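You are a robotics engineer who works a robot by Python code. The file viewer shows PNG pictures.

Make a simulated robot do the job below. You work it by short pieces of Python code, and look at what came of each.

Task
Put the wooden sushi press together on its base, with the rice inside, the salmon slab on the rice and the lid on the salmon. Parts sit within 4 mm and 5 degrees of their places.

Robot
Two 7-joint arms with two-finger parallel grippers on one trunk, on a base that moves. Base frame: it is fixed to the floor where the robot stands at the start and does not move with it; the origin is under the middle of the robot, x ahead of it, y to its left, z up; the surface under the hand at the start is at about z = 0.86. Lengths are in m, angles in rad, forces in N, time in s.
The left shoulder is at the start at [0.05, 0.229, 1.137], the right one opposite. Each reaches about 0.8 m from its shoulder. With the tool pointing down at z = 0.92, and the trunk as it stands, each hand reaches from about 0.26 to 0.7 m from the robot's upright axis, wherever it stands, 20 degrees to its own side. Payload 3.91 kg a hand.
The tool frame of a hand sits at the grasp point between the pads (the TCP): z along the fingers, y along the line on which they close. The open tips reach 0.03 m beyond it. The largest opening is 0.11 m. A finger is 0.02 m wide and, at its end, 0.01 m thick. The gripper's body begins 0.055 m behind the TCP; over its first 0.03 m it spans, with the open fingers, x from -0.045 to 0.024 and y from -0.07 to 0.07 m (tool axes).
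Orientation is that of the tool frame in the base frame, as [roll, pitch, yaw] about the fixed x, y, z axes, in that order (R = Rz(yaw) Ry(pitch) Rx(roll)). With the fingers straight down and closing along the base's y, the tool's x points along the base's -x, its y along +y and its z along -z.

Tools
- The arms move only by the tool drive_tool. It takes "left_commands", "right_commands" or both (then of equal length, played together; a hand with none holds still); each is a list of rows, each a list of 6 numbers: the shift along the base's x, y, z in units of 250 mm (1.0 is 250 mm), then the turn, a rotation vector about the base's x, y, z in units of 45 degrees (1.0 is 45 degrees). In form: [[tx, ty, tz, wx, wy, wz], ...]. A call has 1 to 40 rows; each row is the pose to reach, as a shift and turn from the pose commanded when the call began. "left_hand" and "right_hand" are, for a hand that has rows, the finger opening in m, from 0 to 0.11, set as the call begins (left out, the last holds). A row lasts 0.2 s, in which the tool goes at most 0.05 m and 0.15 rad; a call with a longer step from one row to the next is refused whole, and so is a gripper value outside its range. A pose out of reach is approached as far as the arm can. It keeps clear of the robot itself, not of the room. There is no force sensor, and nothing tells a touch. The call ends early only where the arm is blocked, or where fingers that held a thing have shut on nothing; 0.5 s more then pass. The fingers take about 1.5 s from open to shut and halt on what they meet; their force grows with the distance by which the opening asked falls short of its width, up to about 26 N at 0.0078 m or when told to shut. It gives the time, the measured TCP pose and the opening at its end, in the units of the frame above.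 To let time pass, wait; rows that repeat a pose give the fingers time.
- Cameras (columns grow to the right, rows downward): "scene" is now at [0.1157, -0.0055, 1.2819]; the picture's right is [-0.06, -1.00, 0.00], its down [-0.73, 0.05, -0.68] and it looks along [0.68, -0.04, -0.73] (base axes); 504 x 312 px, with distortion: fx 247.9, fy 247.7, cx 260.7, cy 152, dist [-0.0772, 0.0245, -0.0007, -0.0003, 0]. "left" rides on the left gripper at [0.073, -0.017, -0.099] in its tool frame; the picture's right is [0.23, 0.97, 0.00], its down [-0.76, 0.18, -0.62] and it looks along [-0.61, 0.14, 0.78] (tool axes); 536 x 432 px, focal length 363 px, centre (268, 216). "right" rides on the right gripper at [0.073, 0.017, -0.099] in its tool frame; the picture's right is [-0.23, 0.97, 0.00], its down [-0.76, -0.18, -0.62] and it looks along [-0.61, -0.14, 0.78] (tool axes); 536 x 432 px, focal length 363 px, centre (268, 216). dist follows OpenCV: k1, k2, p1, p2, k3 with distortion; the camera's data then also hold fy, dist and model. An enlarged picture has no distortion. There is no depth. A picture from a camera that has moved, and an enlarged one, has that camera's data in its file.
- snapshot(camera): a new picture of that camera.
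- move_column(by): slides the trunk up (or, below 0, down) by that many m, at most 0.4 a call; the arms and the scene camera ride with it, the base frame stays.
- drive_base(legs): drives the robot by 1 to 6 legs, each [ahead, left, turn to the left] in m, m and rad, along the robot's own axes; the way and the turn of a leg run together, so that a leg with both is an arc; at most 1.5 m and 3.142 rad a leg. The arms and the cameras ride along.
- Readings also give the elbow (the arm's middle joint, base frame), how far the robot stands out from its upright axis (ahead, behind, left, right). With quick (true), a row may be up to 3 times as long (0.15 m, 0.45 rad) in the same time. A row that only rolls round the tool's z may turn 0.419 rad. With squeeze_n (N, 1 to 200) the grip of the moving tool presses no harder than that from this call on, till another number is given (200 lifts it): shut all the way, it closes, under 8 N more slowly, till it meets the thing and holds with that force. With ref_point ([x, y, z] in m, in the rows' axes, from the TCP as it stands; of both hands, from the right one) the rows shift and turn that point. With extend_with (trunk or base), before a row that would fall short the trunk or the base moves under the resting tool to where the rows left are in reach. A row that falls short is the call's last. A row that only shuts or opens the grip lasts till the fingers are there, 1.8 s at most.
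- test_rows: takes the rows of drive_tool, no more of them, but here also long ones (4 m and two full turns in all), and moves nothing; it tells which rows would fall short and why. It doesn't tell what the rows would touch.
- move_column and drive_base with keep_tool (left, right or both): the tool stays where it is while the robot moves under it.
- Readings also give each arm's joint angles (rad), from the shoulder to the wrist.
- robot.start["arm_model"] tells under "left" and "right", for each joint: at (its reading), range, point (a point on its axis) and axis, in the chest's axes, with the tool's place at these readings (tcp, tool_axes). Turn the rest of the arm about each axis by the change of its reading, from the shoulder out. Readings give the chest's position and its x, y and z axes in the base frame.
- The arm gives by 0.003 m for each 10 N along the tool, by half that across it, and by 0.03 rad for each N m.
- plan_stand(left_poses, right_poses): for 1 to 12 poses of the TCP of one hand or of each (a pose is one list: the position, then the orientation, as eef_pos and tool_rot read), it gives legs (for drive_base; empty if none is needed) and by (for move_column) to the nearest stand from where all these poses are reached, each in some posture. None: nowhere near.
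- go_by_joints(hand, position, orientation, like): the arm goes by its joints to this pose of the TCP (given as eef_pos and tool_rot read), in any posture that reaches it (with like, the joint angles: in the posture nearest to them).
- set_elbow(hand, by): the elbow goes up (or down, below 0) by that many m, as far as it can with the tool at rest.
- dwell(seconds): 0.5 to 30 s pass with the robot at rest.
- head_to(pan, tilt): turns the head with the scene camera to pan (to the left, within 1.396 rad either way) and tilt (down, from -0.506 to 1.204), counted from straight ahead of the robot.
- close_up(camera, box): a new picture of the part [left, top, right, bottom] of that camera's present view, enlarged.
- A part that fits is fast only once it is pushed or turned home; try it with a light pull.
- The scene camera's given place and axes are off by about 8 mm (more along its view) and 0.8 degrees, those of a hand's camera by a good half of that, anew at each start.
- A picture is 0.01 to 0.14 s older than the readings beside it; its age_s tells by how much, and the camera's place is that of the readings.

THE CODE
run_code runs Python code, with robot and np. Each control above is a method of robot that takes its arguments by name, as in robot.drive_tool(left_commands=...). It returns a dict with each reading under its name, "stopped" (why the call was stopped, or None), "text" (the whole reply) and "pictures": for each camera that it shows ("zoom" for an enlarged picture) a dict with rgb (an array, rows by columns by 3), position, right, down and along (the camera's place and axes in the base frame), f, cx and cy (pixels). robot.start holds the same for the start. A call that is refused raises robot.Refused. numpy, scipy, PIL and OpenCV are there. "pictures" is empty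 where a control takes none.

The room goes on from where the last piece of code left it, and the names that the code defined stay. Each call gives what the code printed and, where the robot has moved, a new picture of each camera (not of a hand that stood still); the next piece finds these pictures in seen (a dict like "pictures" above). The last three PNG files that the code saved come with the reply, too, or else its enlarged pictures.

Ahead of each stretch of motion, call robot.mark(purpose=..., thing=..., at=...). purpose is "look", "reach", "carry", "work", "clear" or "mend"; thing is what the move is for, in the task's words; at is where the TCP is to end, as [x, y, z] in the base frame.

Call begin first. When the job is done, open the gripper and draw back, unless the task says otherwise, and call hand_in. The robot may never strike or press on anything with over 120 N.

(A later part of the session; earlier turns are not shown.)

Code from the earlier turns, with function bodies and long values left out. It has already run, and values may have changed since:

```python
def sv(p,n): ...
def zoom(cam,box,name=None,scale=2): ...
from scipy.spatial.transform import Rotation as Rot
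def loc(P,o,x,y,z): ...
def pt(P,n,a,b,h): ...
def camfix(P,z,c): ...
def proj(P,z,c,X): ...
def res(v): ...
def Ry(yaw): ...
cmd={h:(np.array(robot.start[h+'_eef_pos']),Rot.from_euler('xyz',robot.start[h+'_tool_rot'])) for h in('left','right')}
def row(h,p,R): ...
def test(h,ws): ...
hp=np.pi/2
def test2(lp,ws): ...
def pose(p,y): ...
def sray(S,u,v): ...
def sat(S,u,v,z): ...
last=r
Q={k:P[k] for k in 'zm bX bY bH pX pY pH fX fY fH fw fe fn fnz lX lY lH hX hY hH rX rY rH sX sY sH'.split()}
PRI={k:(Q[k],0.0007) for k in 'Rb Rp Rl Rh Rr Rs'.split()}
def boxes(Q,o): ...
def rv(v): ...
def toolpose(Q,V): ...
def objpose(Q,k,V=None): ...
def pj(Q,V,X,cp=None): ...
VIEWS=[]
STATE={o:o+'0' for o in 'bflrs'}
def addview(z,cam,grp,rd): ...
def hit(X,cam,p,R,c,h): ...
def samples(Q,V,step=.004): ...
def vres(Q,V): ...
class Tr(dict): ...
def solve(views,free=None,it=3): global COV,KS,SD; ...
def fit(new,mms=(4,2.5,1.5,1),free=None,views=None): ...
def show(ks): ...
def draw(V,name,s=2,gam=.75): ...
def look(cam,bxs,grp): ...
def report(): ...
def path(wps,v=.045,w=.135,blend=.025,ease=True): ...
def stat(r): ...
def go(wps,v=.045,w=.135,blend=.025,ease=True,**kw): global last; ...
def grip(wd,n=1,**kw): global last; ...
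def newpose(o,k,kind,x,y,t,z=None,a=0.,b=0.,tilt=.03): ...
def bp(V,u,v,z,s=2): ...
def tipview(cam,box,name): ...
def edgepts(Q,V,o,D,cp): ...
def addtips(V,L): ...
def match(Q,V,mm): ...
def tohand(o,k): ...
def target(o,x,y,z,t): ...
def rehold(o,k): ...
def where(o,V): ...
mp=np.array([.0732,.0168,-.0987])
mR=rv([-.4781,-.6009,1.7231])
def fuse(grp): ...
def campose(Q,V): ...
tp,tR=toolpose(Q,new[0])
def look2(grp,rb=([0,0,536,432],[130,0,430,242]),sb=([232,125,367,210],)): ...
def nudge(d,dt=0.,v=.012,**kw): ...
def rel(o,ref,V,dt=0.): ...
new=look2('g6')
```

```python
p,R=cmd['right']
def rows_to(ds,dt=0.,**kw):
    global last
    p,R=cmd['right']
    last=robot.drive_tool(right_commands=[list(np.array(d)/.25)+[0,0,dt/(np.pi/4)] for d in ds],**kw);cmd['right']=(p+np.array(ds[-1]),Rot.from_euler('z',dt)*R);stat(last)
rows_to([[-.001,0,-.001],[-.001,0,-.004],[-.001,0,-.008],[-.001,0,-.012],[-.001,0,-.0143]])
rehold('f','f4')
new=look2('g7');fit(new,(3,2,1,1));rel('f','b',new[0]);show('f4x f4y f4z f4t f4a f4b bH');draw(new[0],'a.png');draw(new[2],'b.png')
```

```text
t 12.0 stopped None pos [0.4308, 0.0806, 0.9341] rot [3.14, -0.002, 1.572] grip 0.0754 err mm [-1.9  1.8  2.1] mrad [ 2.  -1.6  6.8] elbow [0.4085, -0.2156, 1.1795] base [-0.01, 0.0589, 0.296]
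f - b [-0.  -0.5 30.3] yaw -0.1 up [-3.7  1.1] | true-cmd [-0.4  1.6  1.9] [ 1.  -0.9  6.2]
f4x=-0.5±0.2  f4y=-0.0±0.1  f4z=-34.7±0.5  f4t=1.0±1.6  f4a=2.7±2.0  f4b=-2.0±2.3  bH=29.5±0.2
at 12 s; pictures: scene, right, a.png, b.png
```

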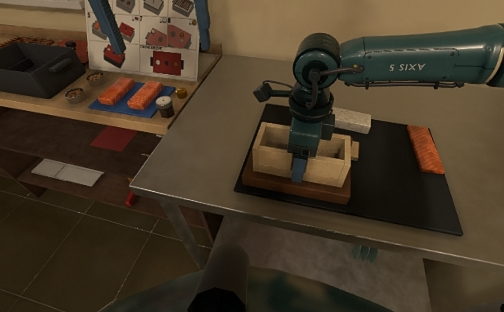

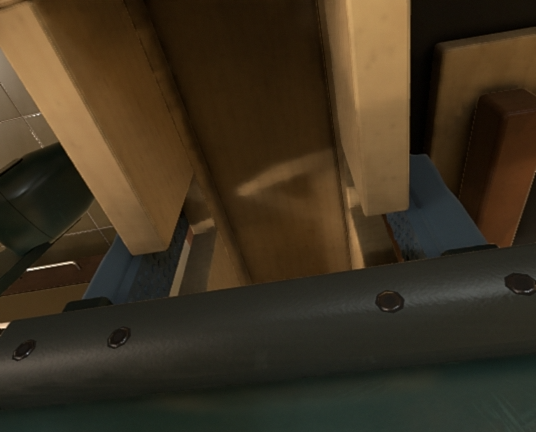

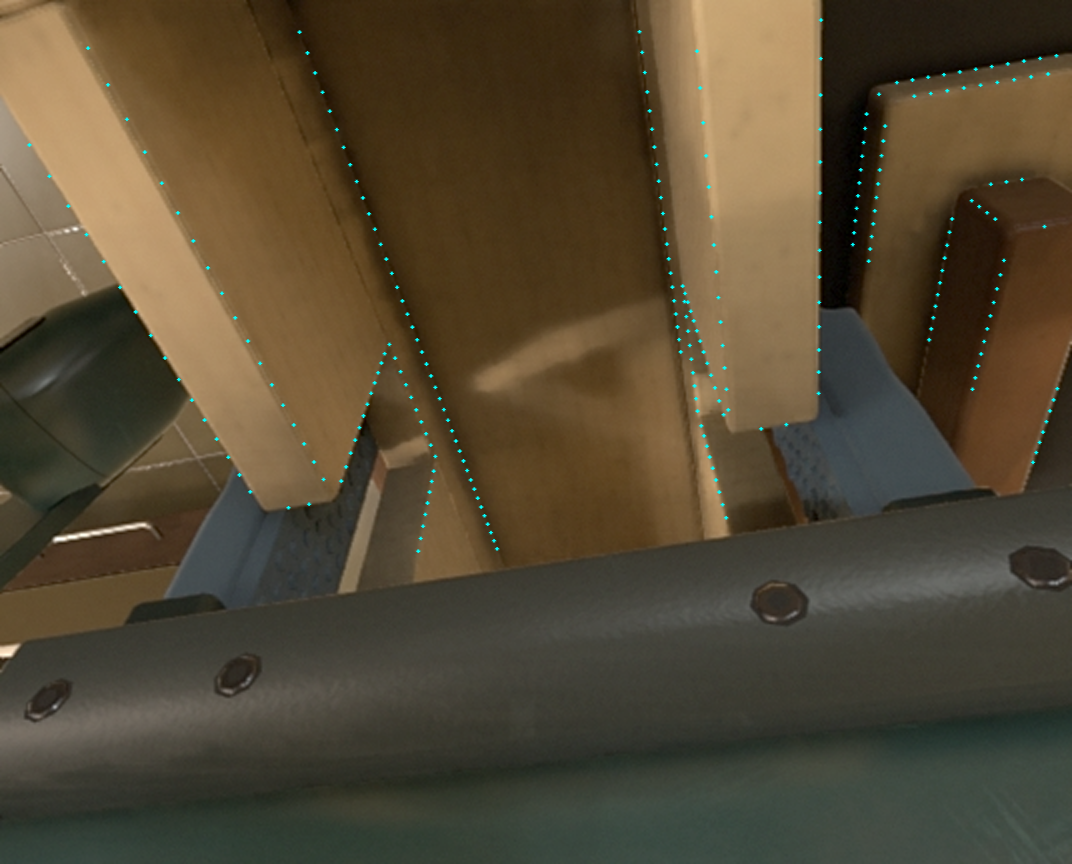

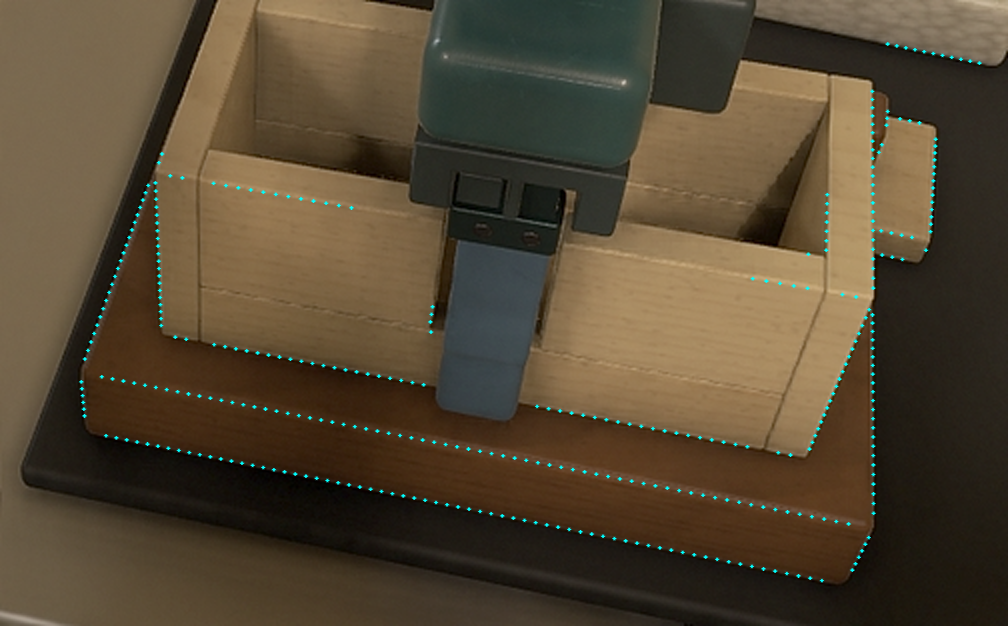

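```python
pf,Rf_=objpose(Q,'f4',new[0])
c=cmd['right'][0]
robot.mark(purpose='clear',thing='sushi press frame',at=[c[0],c[1],1.0])
grip(.092)
go([([c[0],c[1],.995],cmd['right'][1])],v=.045,ease=False)
g=[Q['r0x'],Q['r0y'],Q['zm']+.043]
robot.mark(purpose='reach',thing='rice',at=g)
yr=Q['r0t']-hp-.005
go([([c[0],c[1],1.012],cmd['right'][1]),([.545,.033,1.012],yr),([g[0],g[1]-.0015,.975],yr),([g[0],g[1]-.0015,.945],yr)])
newpose('f','f5','free',pf[0],pf[1],np.arctan2(Rf_[1,0],Rf_[0,0]),pf[2]-.0005,tilt=.01)
new=look2('g8',sb=([232,125,367,210],[285,85,400,157]));fit(new,(3,2,1,1));report();rel('f','b',new[0]);draw(new[0],'a.png');draw(new[2],'b.png')
```

```text
t 12.6 stopped None pos [0.4324, 0.0818, 0.9329] rot [3.14, -0.002, 1.563] grip 0.092 err mm [-0.3  3.   0.9] mrad [ 2.  -1.6 -2.2] elbow [0.4073, -0.2144, 1.1781] base [-0.01, 0.0589, 0.296]
t 13.6 stopped None pos [0.433, 0.081, 0.9976] rot [3.14, -0.002, 1.563] grip 0.092 err mm [0.3 2.2 2.6] mrad [ 2.  -1.6 -2.2] elbow [0.399, -0.2146, 1.2105] base [-0.01, 0.0589, 0.296]
t 15.6 stopped None pos [0.6246, -0.0004, 0.9458] rot [-3.141, 0.004, 1.481] grip 0.092 err mm [0.4 2.5 0.8] mrad [-3.9  0.9 -2.4] elbow [0.4098, -0.2084, 1.1668] base [-0.01, 0.0589, 0.296]
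zm=868.9±0.5  bX=110.3±0.2  bY=210.0±0.3  bH=29.5±0.1  pX=52.2±0.1  pY=149.9±0.2  pH=12.1±0.2  fX=173.1±0.2  fY=75.5±0.1  fH=65.3±0.1  fw=11.0±0.0  fe=11.0±0.1  fn=28.2±0.1  fnz=23.2±0.1  lX=52.3±0.2  lY=149.9±0.2  lH=11.4±0.1  hX=20.2±0.2  hY=109.6±0.2  hH=24.3±0.1  rX=50.0±0.2  rY=147.7±0.2  rH=27.2±0.2  sX=147.6±0.3  sY=49.9±0.1  sH=9.8±0.2  Rb=3.2±0.3  Rp=2.3±0.2  Rf=0.3±0.1  Rl=2.0±0.3  Rh=3.3±0.3  Rr=3.7±0.3  Rs=2.2±0.3
b0x=432.4±0.2  b0y=81.5±0.3  b0t=1.7±1.2  f5x=432.4±0.4  f5y=81.1±0.3  f5z=899.5±0.6  f5t=-1572.6±1.9  f5a=-2.0±1.9  f5b=1.3±1.5  l0x=528.7±0.2  l0y=28.3±0.2  l0t=-61.8±1.3  r0x=624.2±0.3  r0y=-1.4±0.3  r0t=-82.4±1.5  s0x=575.7±0.3  s0y=-203.5±0.3  s0t=52.7±1.5
right0=-1.0±0.1  right1=1.2±0.3  right2=-4.9±0.5  right3=10.1±0.7  right4=-9.1±0.9  right5=-8.8±0.9  rightF=1.8±0.9  scene0=6.7±0.6  scene1=-2.2±0.5  scene2=-6.6±0.9  scene3=-6.6±0.7  scene4=-2.6±1.0  scene5=-1.7±1.0  sceneF=0.3±1.1
[('g6', 245, 0.41), ('g6', 138, 0.2), ('g6', 276, 0.23), ('g7', 174, 0.36), ('g7', 93, 0.2), ('g7', 269, 0.24), ('g8', 172, 0.32), ('g8', 67, 0.25), ('g8', 500, 0.29), ('g8', 264, 0.29)]
f - b [-0.  -0.5 30.5] yaw -3.5 up [1.3 2. ] | true-cmd [0.4 2.2 0.2] [-3.1  2.  -1.9]
at 16 s; pictures: scene, right, a.png, b.png
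```

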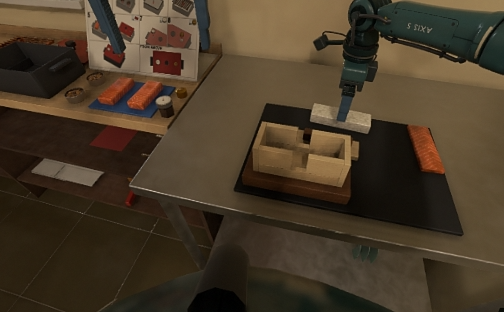

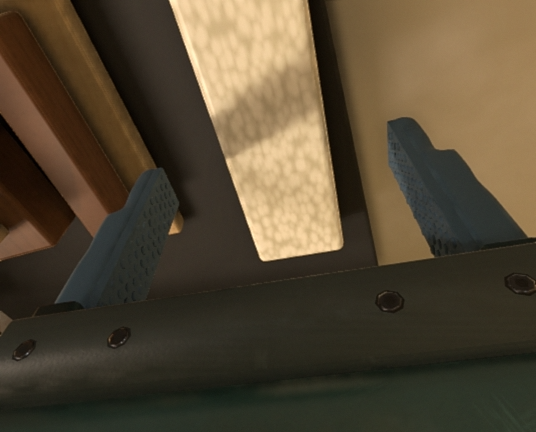

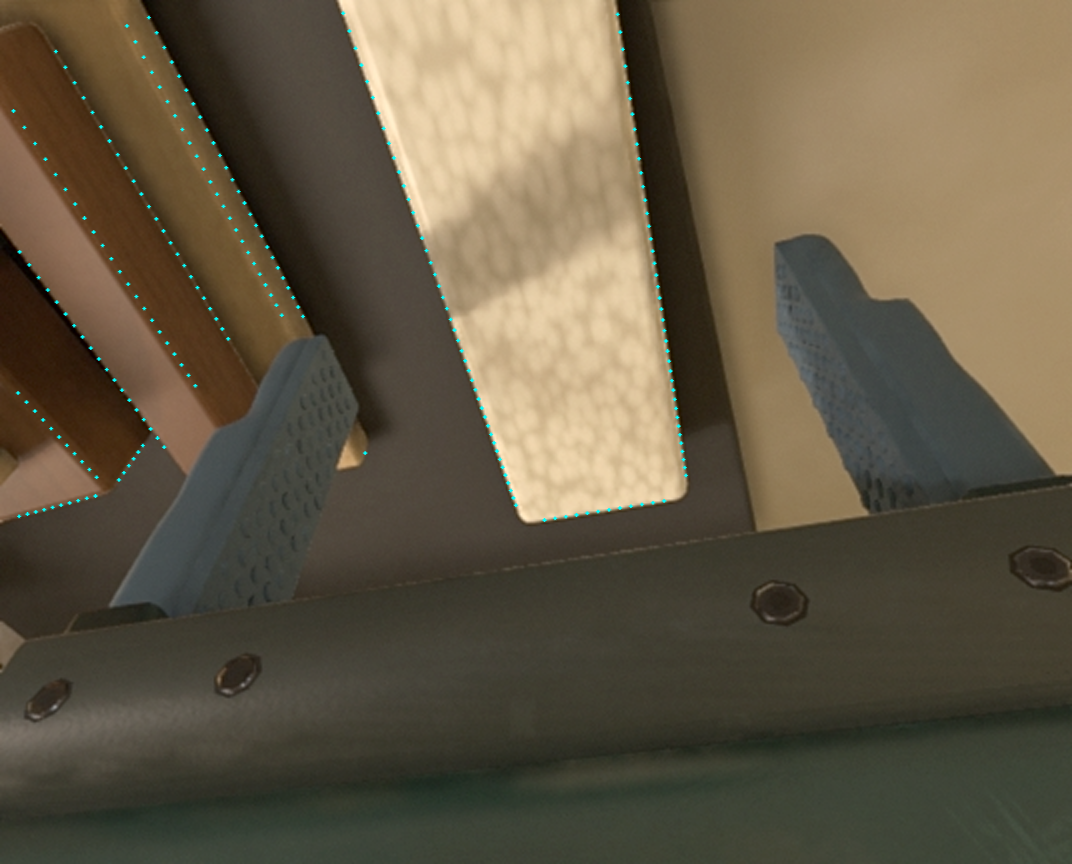

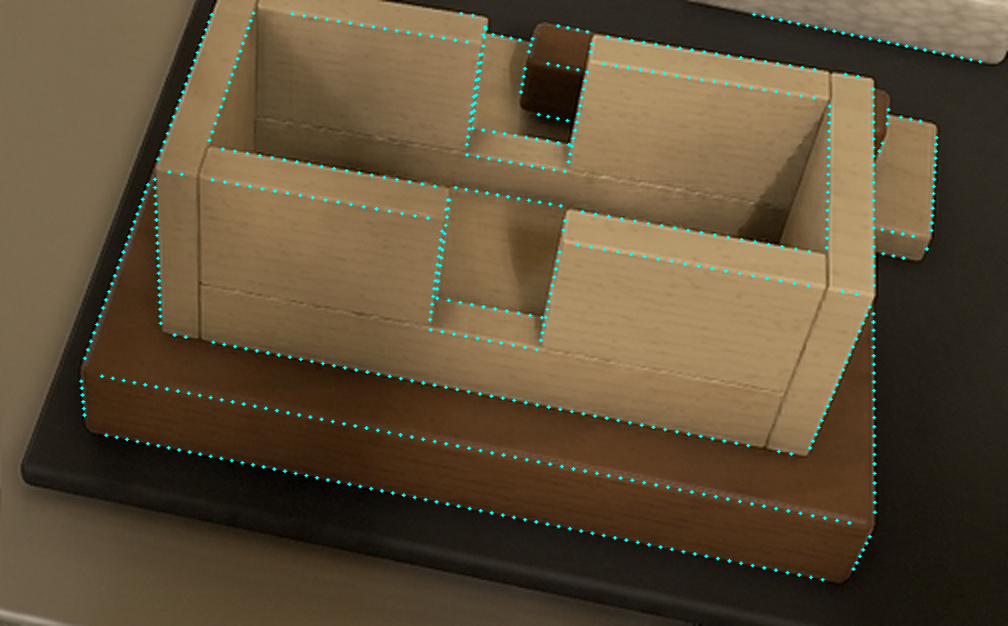

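```python
def offs(V):
    tp,tR=toolpose(Q,V);return tp-cmd['right'][0],(Rot.from_matrix(tR)*cmd['right'][1].inv()).as_rotvec()[2]
e,et=offs(new[0])
g=np.array([Q['r0x'],Q['r0y'],Q['zm']+.0435])
go([(g-e,Q['r0t']-hp-et)],v=.025,right_hand=.07)
grip(0.0,squeeze_n=9)
tohand('r','r1')
new=look2('g9',sb=([232,118,367,210],[295,90,390,150]));fit(new,(3,2,1,1));report();rel('r','b',new[0]);draw(new[0],'a.png');draw(new[3],'b.png')
```

```text
t 16.6 stopped None pos [0.6233, -0.0026, 0.9141] rot [-3.14, 0.002, 1.489] grip 0.0701 err mm [-0.5  1.   1.9] mrad [-1.9  1.7 -1.3] elbow [0.4094, -0.208, 1.1505] base [-0.01, 0.0589, 0.296]
t 18.5 stopped None pos [0.6234, -0.0025, 0.9142] rot [-3.142, 0.002, 1.489] grip 0.049 err mm [-0.4  1.1  2. ] mrad [-2.  -0.2 -1.3] elbow [0.4094, -0.208, 1.1505] base [-0.01, 0.0589, 0.296]
zm=869.1±0.5  bX=110.3±0.2  bY=210.0±0.3  bH=29.6±0.1  pX=52.2±0.1  pY=149.9±0.2  pH=12.0±0.2  fX=173.0±0.2  fY=75.4±0.1  fH=65.3±0.1  fw=11.0±0.0  fe=10.9±0.1  fn=28.3±0.1  fnz=23.1±0.1  lX=52.3±0.2  lY=149.9±0.2  lH=11.3±0.1  hX=20.0±0.2  hY=109.5±0.2  hH=24.3±0.1  rX=49.9±0.1  rY=147.6±0.2  rH=27.2±0.2  sX=147.6±0.3  sY=49.9±0.1  sH=9.8±0.2  Rb=3.3±0.3  Rp=2.3±0.2  Rf=0.3±0.1  Rl=2.0±0.3  Rh=3.1±0.3  Rr=3.6±0.3  Rs=2.2±0.3
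b0x=432.4±0.2  b0y=81.5±0.3  b0t=1.2±1.1  f5x=432.4±0.3  f5y=81.0±0.3  f5z=899.6±0.6  f5t=-1572.6±1.5  f5a=-1.5±1.4  f5b=1.1±1.2  l0x=528.7±0.2  l0y=28.3±0.2  l0t=-62.1±1.2  r1x=-0.6±0.3  r1y=0.3±0.3  r1z=-45.1±0.6  r1t=1572.7±2.2  r1a=20.0±10.3  r1b=-5.8±3.8  s0x=575.6±0.3  s0y=-203.5±0.3  s0t=52.3±1.4
right0=-1.0±0.1  right1=1.2±0.3  right2=-5.1±0.5  right3=10.0±0.7  right4=-9.2±0.8  right5=-8.4±0.8  rightF=2.2±0.9  scene0=6.6±0.6  scene1=-2.4±0.5  scene2=-6.4±0.9  scene3=-6.7±0.7  scene4=-2.3±1.0  scene5=-1.4±1.0  sceneF=0.3±1.1
[('g7', 93, 0.2), ('g7', 269, 0.24), ('g8', 172, 0.4), ('g8', 67, 0.1), ('g8', 500, 0.26), ('g8', 264, 0.28), ('g9', 128, 0.24), ('g9', 31, 0.41), ('g9', 556, 0.28), ('g9', 193, 0.31)]
r - b [192.3 -83.1  -0.4] yaw -81.2 up [-18.9  10. ] | true-cmd [0.6 1.5 1.5] [-2.6  0.6 -1.5]
at 19 s; pictures: scene, right, a.png, b.png
```

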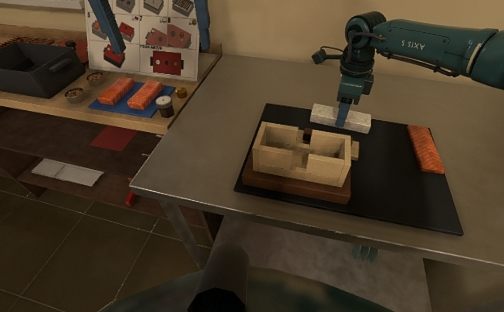

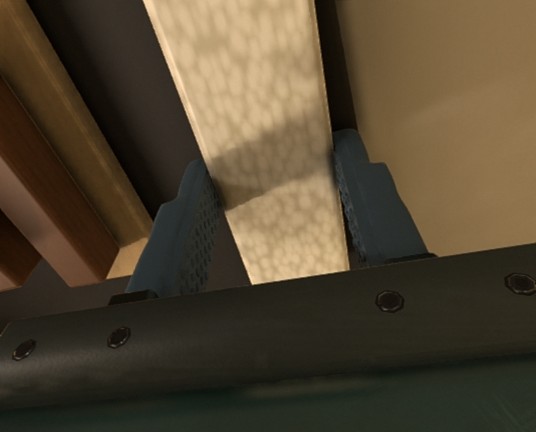

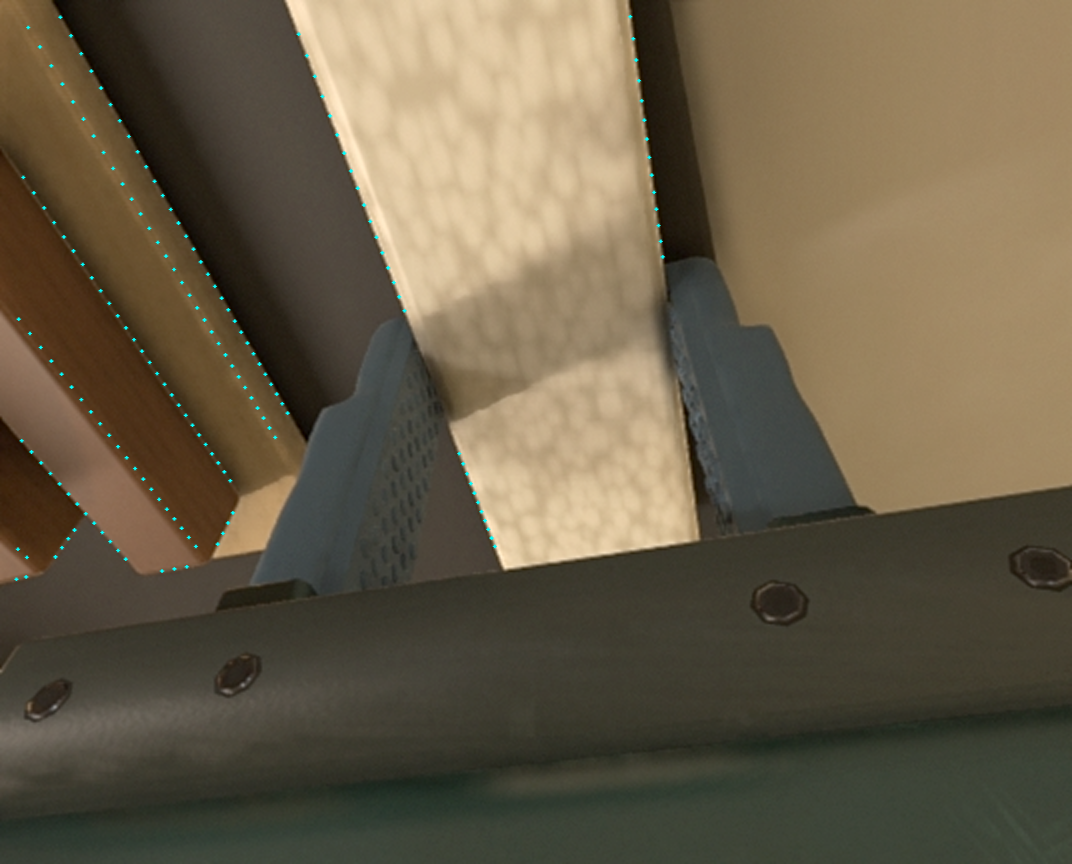

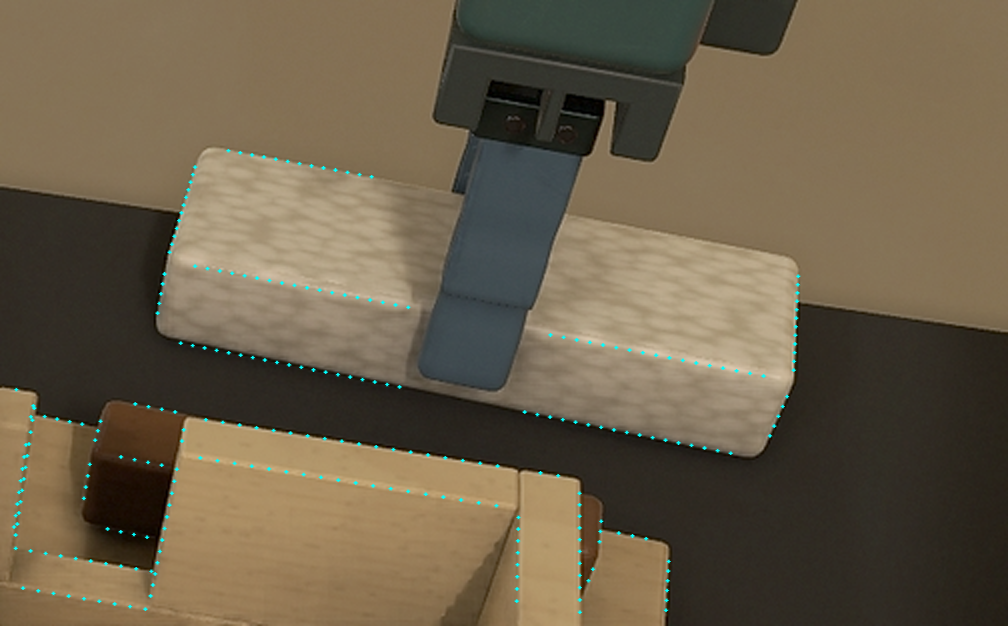

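```python
PRI['r1a']=(0,.004);PRI['r1b']=(0,.004);solve(VIEWS,None,1)
ftop=Q['f5z']+Q['fH']
c=cmd['right'][0];E=np.array([0,.002,.0012])
ty=Q['f5t']-(Q['r1t']-hp)+.002
p=np.array([Q['f5x']-Q['r1y'],Q['f5y']+Q['r1x'],ftop+.005-Q['r1z']])-E
robot.mark(purpose='carry',thing='rice',at=[p[0],p[1],.956])
go([([c[0],c[1],.975],cmd['right'][1]),([.555,.027,1.033],ty-.03),([p[0],p[1],1.033],ty),(p,ty)],v=.035,blend=.03)
rehold('r','r2');PRI['r2a']=(0,.006);PRI['r2b']=(0,.03)
new=look2('g10',sb=([232,105,372,210],));fit(new,(3,2,1,1));show('r1x r1y r1z r1t r2x r2y r2z r2t r2a r2b');rel('r','f',new[0]);draw(new[0],'a.png');draw(new[2],'b.png')
```

```text
t 21.6 stopped None pos [0.4338, 0.0792, 1.0162] rot [3.141, 0.001, 1.572] grip 0.0489 err mm [1.3 0.7 2.2] mrad [-1.  -0.6  1.8] elbow [0.3972, -0.2191, 1.2134] base [-0.01, 0.0589, 0.296]
r1x=-0.7±0.3  r1y=-0.1±0.1  r1z=-45.1±0.6  r1t=1571.1±2.1  r2x=-0.1±0.2  r2y=0.2±0.2  r2z=-45.0±0.6  r2t=1572.2±2.3  r2a=9.8±5.4  r2b=1.3±4.6
r - f [ 1.1 -1.7 71.2] yaw 1.9 up [-8.6  0.8] | true-cmd [1.3 0.8 1.5] [-2.1  1.1  0.5]
at 22 s; pictures: scene, right, a.png, b.png
```

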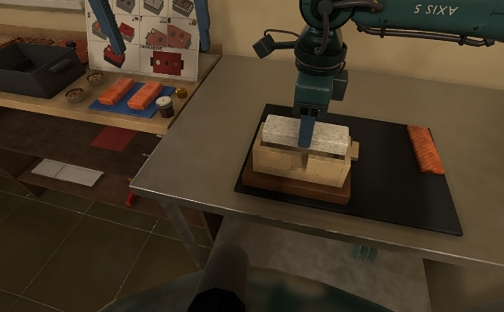

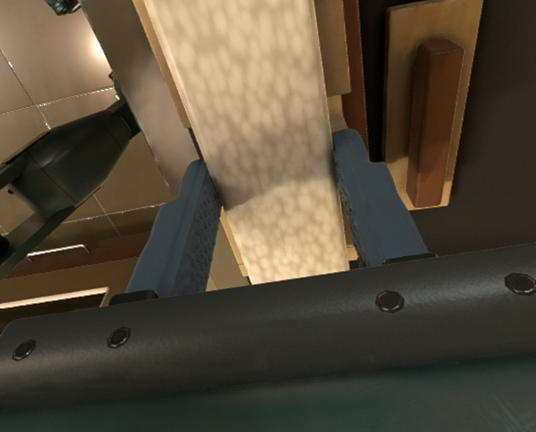

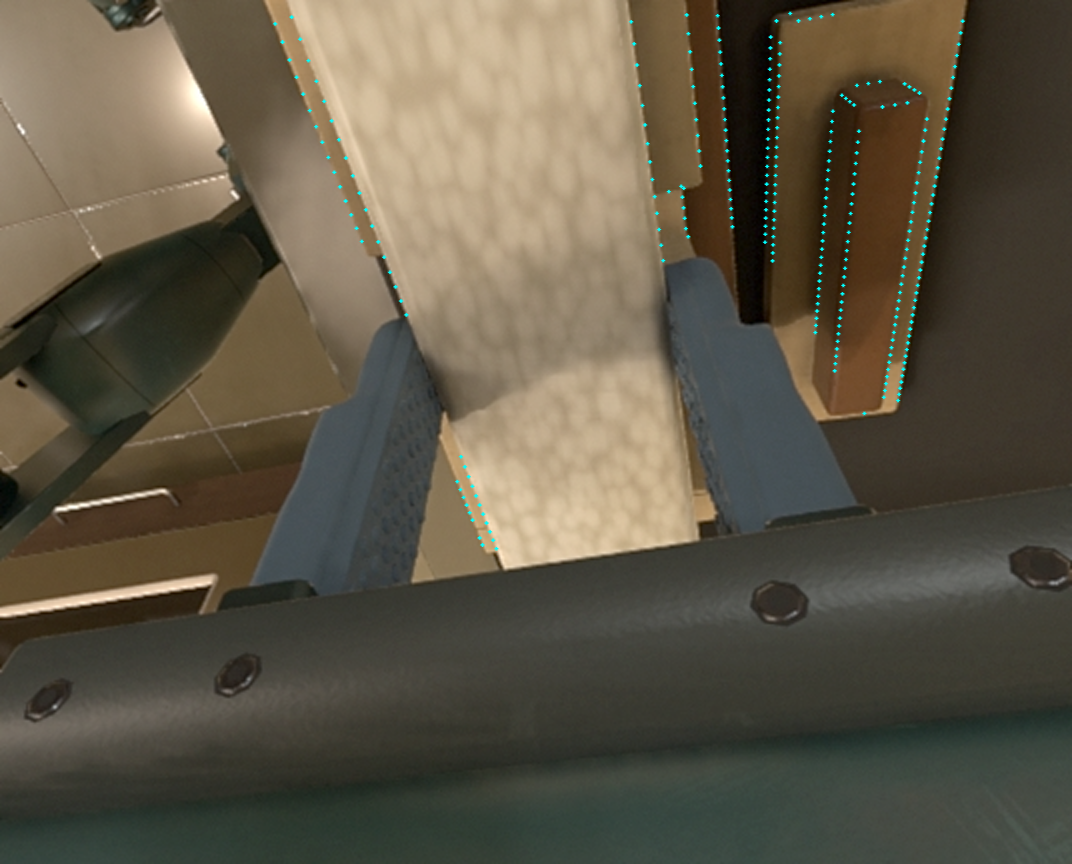

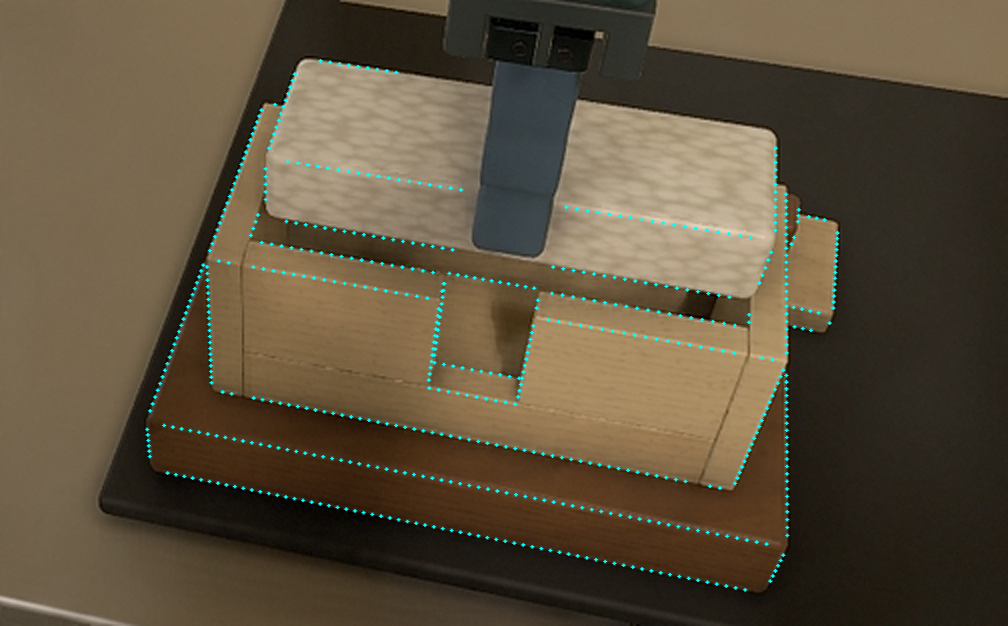

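```python
d=np.array([-.0009,.0014,0])
rows_to([d+[0,0,-.002],d+[0,0,-.005],d+[0,0,-.009],d+[0,0,-.013]])
rehold('r','r3');PRI['r3a']=(0,.006);PRI['r3b']=(0,.03)
new=look2('g11',sb=([232,105,372,210],));fit(new,(3,2,1,1));show('r3x r3y r3z r3t r3a r3b');dd,dt=rel('r','f',new[0]);draw(new[2],'b.png')
```

```text
t 22.8 stopped None pos [0.4316, 0.08, 1.0023] rot [3.141, 0.001, 1.572] grip 0.0489 err mm [0.  0.1 1.3] mrad [-1.  -0.6  1.8] elbow [0.4001, -0.2155, 1.2071] base [-0.01, 0.0589, 0.296]
r3x=-0.2±0.2  r3y=0.1±0.2  r3z=-45.1±0.6  r3t=1571.1±2.4  r3a=6.4±5.4  r3b=4.6±5.3
r - f [-0.4  0.6 57.5] yaw 0.9 up [-5.9 -2.4] | true-cmd [0.9 1.4 0.7] [-2.2  0.6  0.9]
at 23 s; pictures: scene, right, b.png
```

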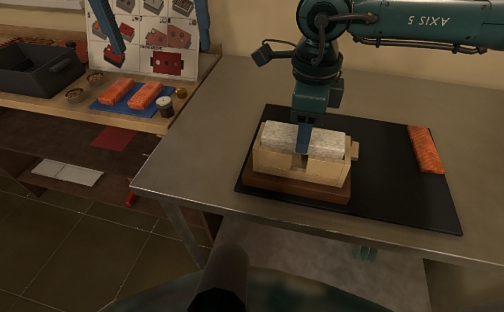

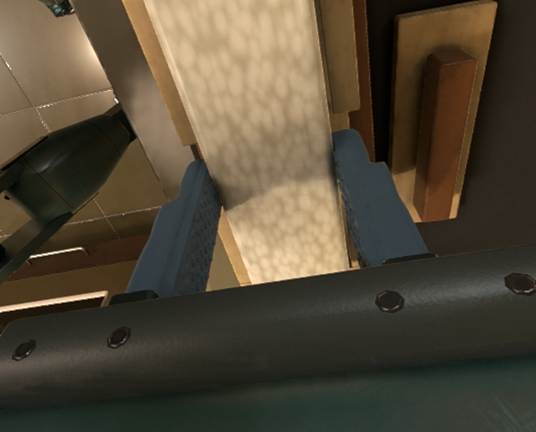

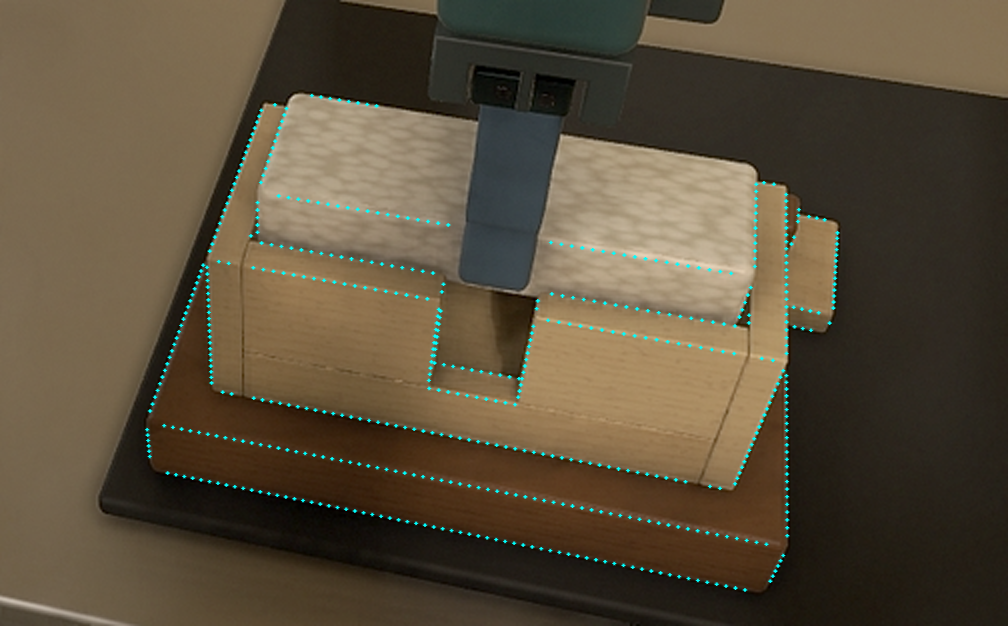

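```python
nudge([.0003,-.0003,-.0468],v=.012)
rehold('r','r4');PRI['r4a']=(0,.006);PRI['r4b']=(0,.03);PRI['r4x']=(Q['r3x'],.0005)
new=look2('g12',sb=([232,105,372,210],));fit(new,(2,1,1));show('r4x r4y r4z r4t r4a r4b');dd,dt=rel('r','f',new[0]);rel('r','b',new[0]);draw(new[0],'a.png');draw(new[2],'b.png')
```

```text
t 24.0 stopped None pos [0.4321, 0.0811, 0.9564] rot [3.141, 0.001, 1.572] grip 0.0489 err mm [0.2 1.5 2.2] mrad [-1.  -0.6  1.8] elbow [0.4048, -0.2157, 1.1911] base [-0.01, 0.0589, 0.296]
r4x=-0.2±0.3  r4y=-0.2±0.2  r4z=-45.4±0.6  r4t=1569.3±2.9  r4a=0.1±5.5  r4b=7.9±7.7
r - f [ 0.2 -0.5 11.1] yaw -1.2 up [-0.3 -4.9] | true-cmd [1.4 0.8 1.4] [-2.9 -0.2  0.9]
r - b [ 0.5 -0.9 41.3] yaw -3.0 up [-0.3 -4.9] | true-cmd [1.4 0.8 1.4] [-2.9 -0.2  0.9]
at 24 s; pictures: scene, right, a.png, b.png
```

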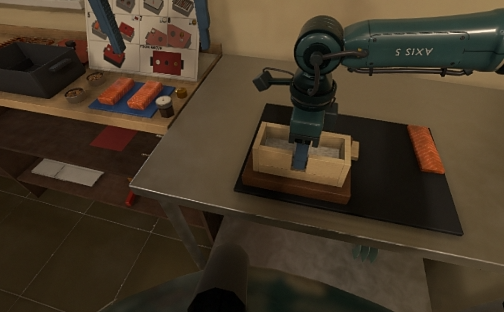

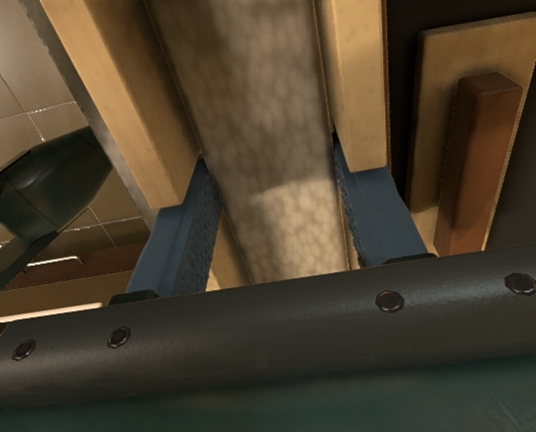

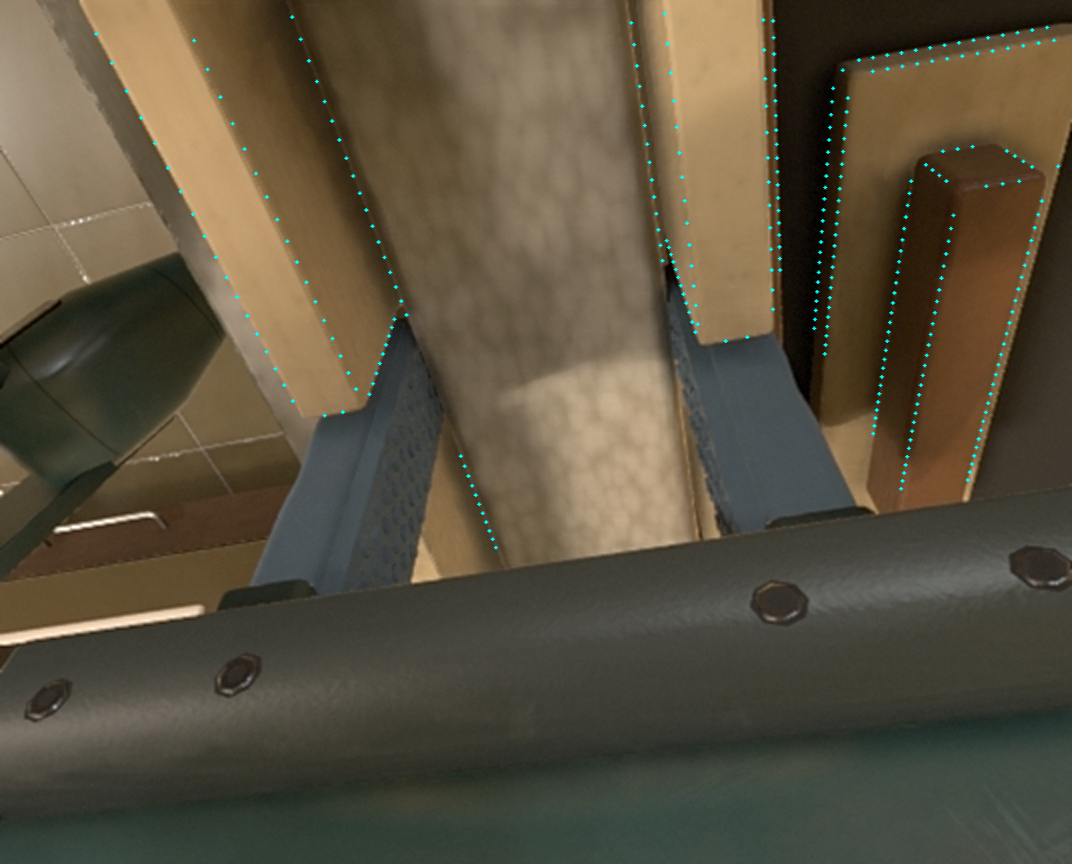

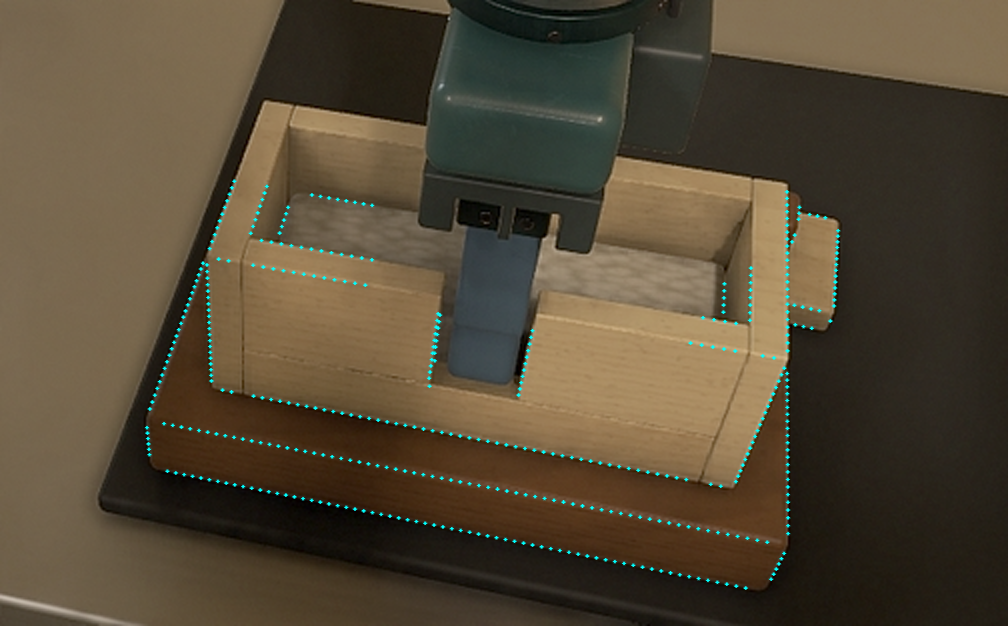

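```python
pr_,Rr_=objpose(Q,'r4',new[0])
c=cmd['right'][0]
robot.mark(purpose='clear',thing='rice',at=[c[0],c[1],1.005])
grip(.07)
go([([c[0],c[1],1.004],cmd['right'][1])],v=.025,ease=False)
g=[Q['s0x'],Q['s0y'],Q['zm']+.032]
robot.mark(purpose='reach',thing='salmon slab',at=g)
ys=Q['s0t']
go([([c[0],c[1],1.022],cmd['right'][1]),([.53,-.11,1.022],-.45),([g[0],g[1]-.001,.985],ys),([g[0],g[1]-.001,.93],ys)])
newpose('r','r5','free',pr_[0],pr_[1],np.arctan2(Rr_[1,0],Rr_[0,0]),pr_[2],tilt=.01)
new=look2('g13',sb=([232,115,367,210],[380,105,480,185]));fit(new,(3,2,1,1));report();rel('r','b',new[0]);draw(new[0],'a.png');draw(new[2],'b.png')
```

```text
t 24.8 stopped None pos [0.4322, 0.0812, 0.9564] rot [3.141, 0.001, 1.572] grip 0.07 err mm [0.3 1.6 2.2] mrad [-1.  -0.6  1.8] elbow [0.4048, -0.2157, 1.1911] base [-0.01, 0.0589, 0.296]
t 25.7 stopped None pos [0.4322, 0.0811, 1.006] rot [3.141, 0.001, 1.574] grip 0.07 err mm [0.3 1.5 2. ] mrad [-1.  -0.6  3.8] elbow [0.4006, -0.2156, 1.214] base [-0.01, 0.0589, 0.296]
t 29.0 stopped None pos [0.5765, -0.2035, 0.9303] rot [-3.139, -0.002, -3.087] grip 0.07 err mm [0.6 0.9 0.3] mrad [-2.7  1.9  1.7] elbow [0.3244, -0.3647, 1.1482] base [-0.01, 0.0589, 0.296]
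zm=868.9±0.5  bX=110.4±0.2  bY=210.0±0.2  bH=29.5±0.1  pX=52.2±0.1  pY=149.9±0.2  pH=12.0±0.2  fX=173.0±0.2  fY=75.4±0.1  fH=65.3±0.1  fw=11.0±0.0  fe=10.9±0.1  fn=28.2±0.1  fnz=23.1±0.1  lX=52.3±0.2  lY=149.8±0.2  lH=11.3±0.1  hX=19.6±0.2  hY=109.5±0.1  hH=24.3±0.1  rX=49.4±0.1  rY=147.4±0.2  rH=27.6±0.2  sX=147.7±0.3  sY=49.9±0.1  sH=9.8±0.2  Rb=3.4±0.2  Rp=2.2±0.2  Rf=0.3±0.1  Rl=1.9±0.3  Rh=2.9±0.3  Rr=3.6±0.3  Rs=2.3±0.3
b0x=432.6±0.2  b0y=81.4±0.2  b0t=1.5±1.0  f5x=432.9±0.2  f5y=80.9±0.2  f5z=899.1±0.5  f5t=-1571.0±1.1  f5a=-0.2±0.8  f5b=-1.2±0.9  l0x=528.9±0.2  l0y=28.2±0.2  l0t=-61.6±1.1  r5x=432.7±0.6  r5y=80.4±0.3  r5z=911.3±0.7  r5t=-2.6±8.8  r5a=-2.2±8.3  r5b=-2.8±8.9  s0x=575.9±0.3  s0y=-203.6±0.3  s0t=52.5±1.2
right0=-1.0±0.1  right1=1.1±0.3  right2=-4.9±0.5  right3=9.3±0.6  right4=-9.5±0.8  right5=-8.5±0.8  rightF=2.7±0.8  scene0=6.9±0.5  scene1=-2.1±0.5  scene2=-6.5±0.8  scene3=-6.1±0.6  scene4=-2.5±0.9  scene5=-1.7±0.9  sceneF=0.9±1.0
[('g11', 237, 0.39), ('g11', 130, 0.28), ('g11', 421, 0.23), ('g12', 224, 0.32), ('g12', 118, 0.21), ('g12', 324, 0.19), ('g13', 71, 0.32), ('g13', 59, 0.19), ('g13', 518, 0.22), ('g13', 97, 0.34)]
r - b [ 0.1 -1.  42.4] yaw -4.1 up [-2.8  2.2] | true-cmd [ 0.5  1.2 -0.1] [-2.4 -0.1  1.4]
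at 29 s; pictures: scene, right, a.png, b.png
```

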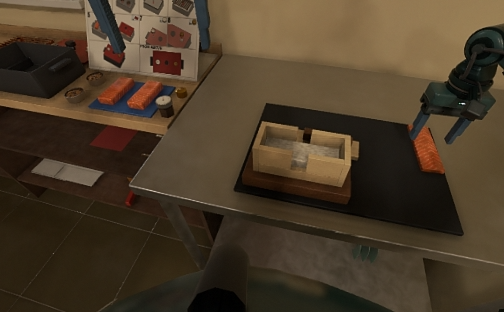

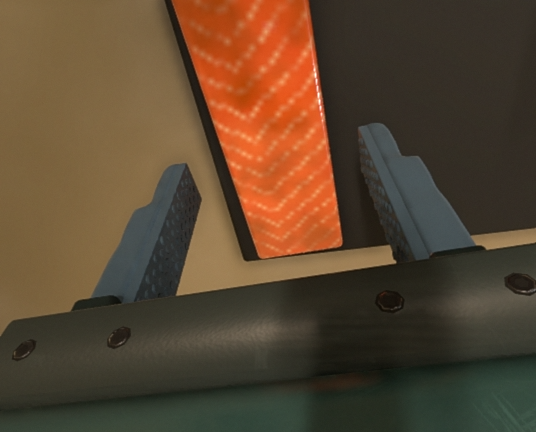

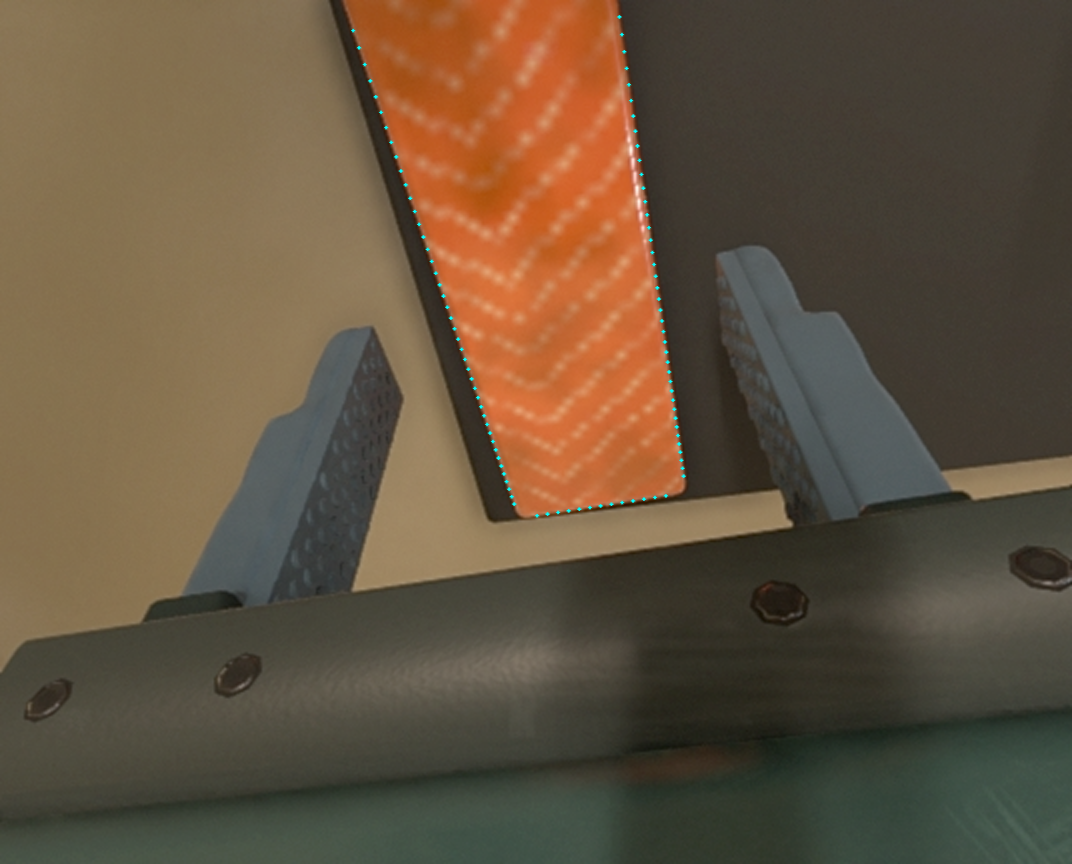

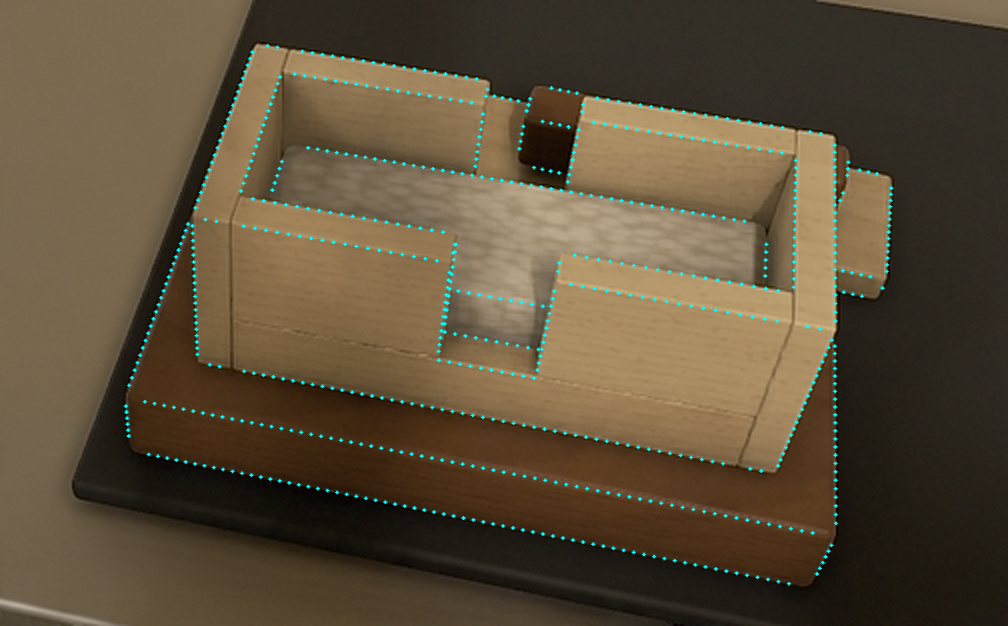

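```python
e,et=offs(new[0]);e[2]=.0006
g=np.array([Q['s0x'],Q['s0y'],Q['zm']+.0317])
go([(g-e,Q['s0t']-et)],v=.02)
grip(0.0,squeeze_n=9)
tohand('s','s1');PRI['s1a']=(0,.005);PRI['s1b']=(0,.005)
new=look2('g14',sb=([232,115,367,210],[380,105,480,185]));fit(new,(3,2,1,1));show('s1x s1y s1z s1t s1a s1b');where('s',new[0]);rel('s','b',new[0]);draw(new[0],'a.png');draw(new[3],'b.png')
```

```text
t 29.9 stopped None pos [0.575, -0.2035, 0.9015] rot [-3.141, 0.0, -3.088] grip 0.07 err mm [-0.4  1.3  1.5] mrad [-0.6 -0.   2.4] elbow [0.328, -0.3634, 1.1389] base [-0.01, 0.0589, 0.296]
t 32.1 stopped None pos [0.575, -0.2035, 0.9016] rot [-3.141, 0.0, -3.088] grip 0.0489 err mm [-0.4  1.3  1.6] mrad [-0.6 -0.   2.4] elbow [0.328, -0.3634, 1.1389] base [-0.01, 0.0589, 0.296]
s1x=2.4±0.8  s1y=-0.4±0.1  s1z=-33.8±0.6  s1t=1.4±2.2  s1a=1.6±4.7  s1b=-1.8±4.1
s [ 577.5 -204.2  867.4] yaw mrad 54.7 up [-2.2  0.5]
s - b [ 144.9 -285.5   -1.6] yaw 53.1 up [-2.2  0.5] | true-cmd [-0.2  1.1  1.2] [-2.2 -0.5  2.2]
at 32 s; pictures: scene, right, a.png, b.png
```

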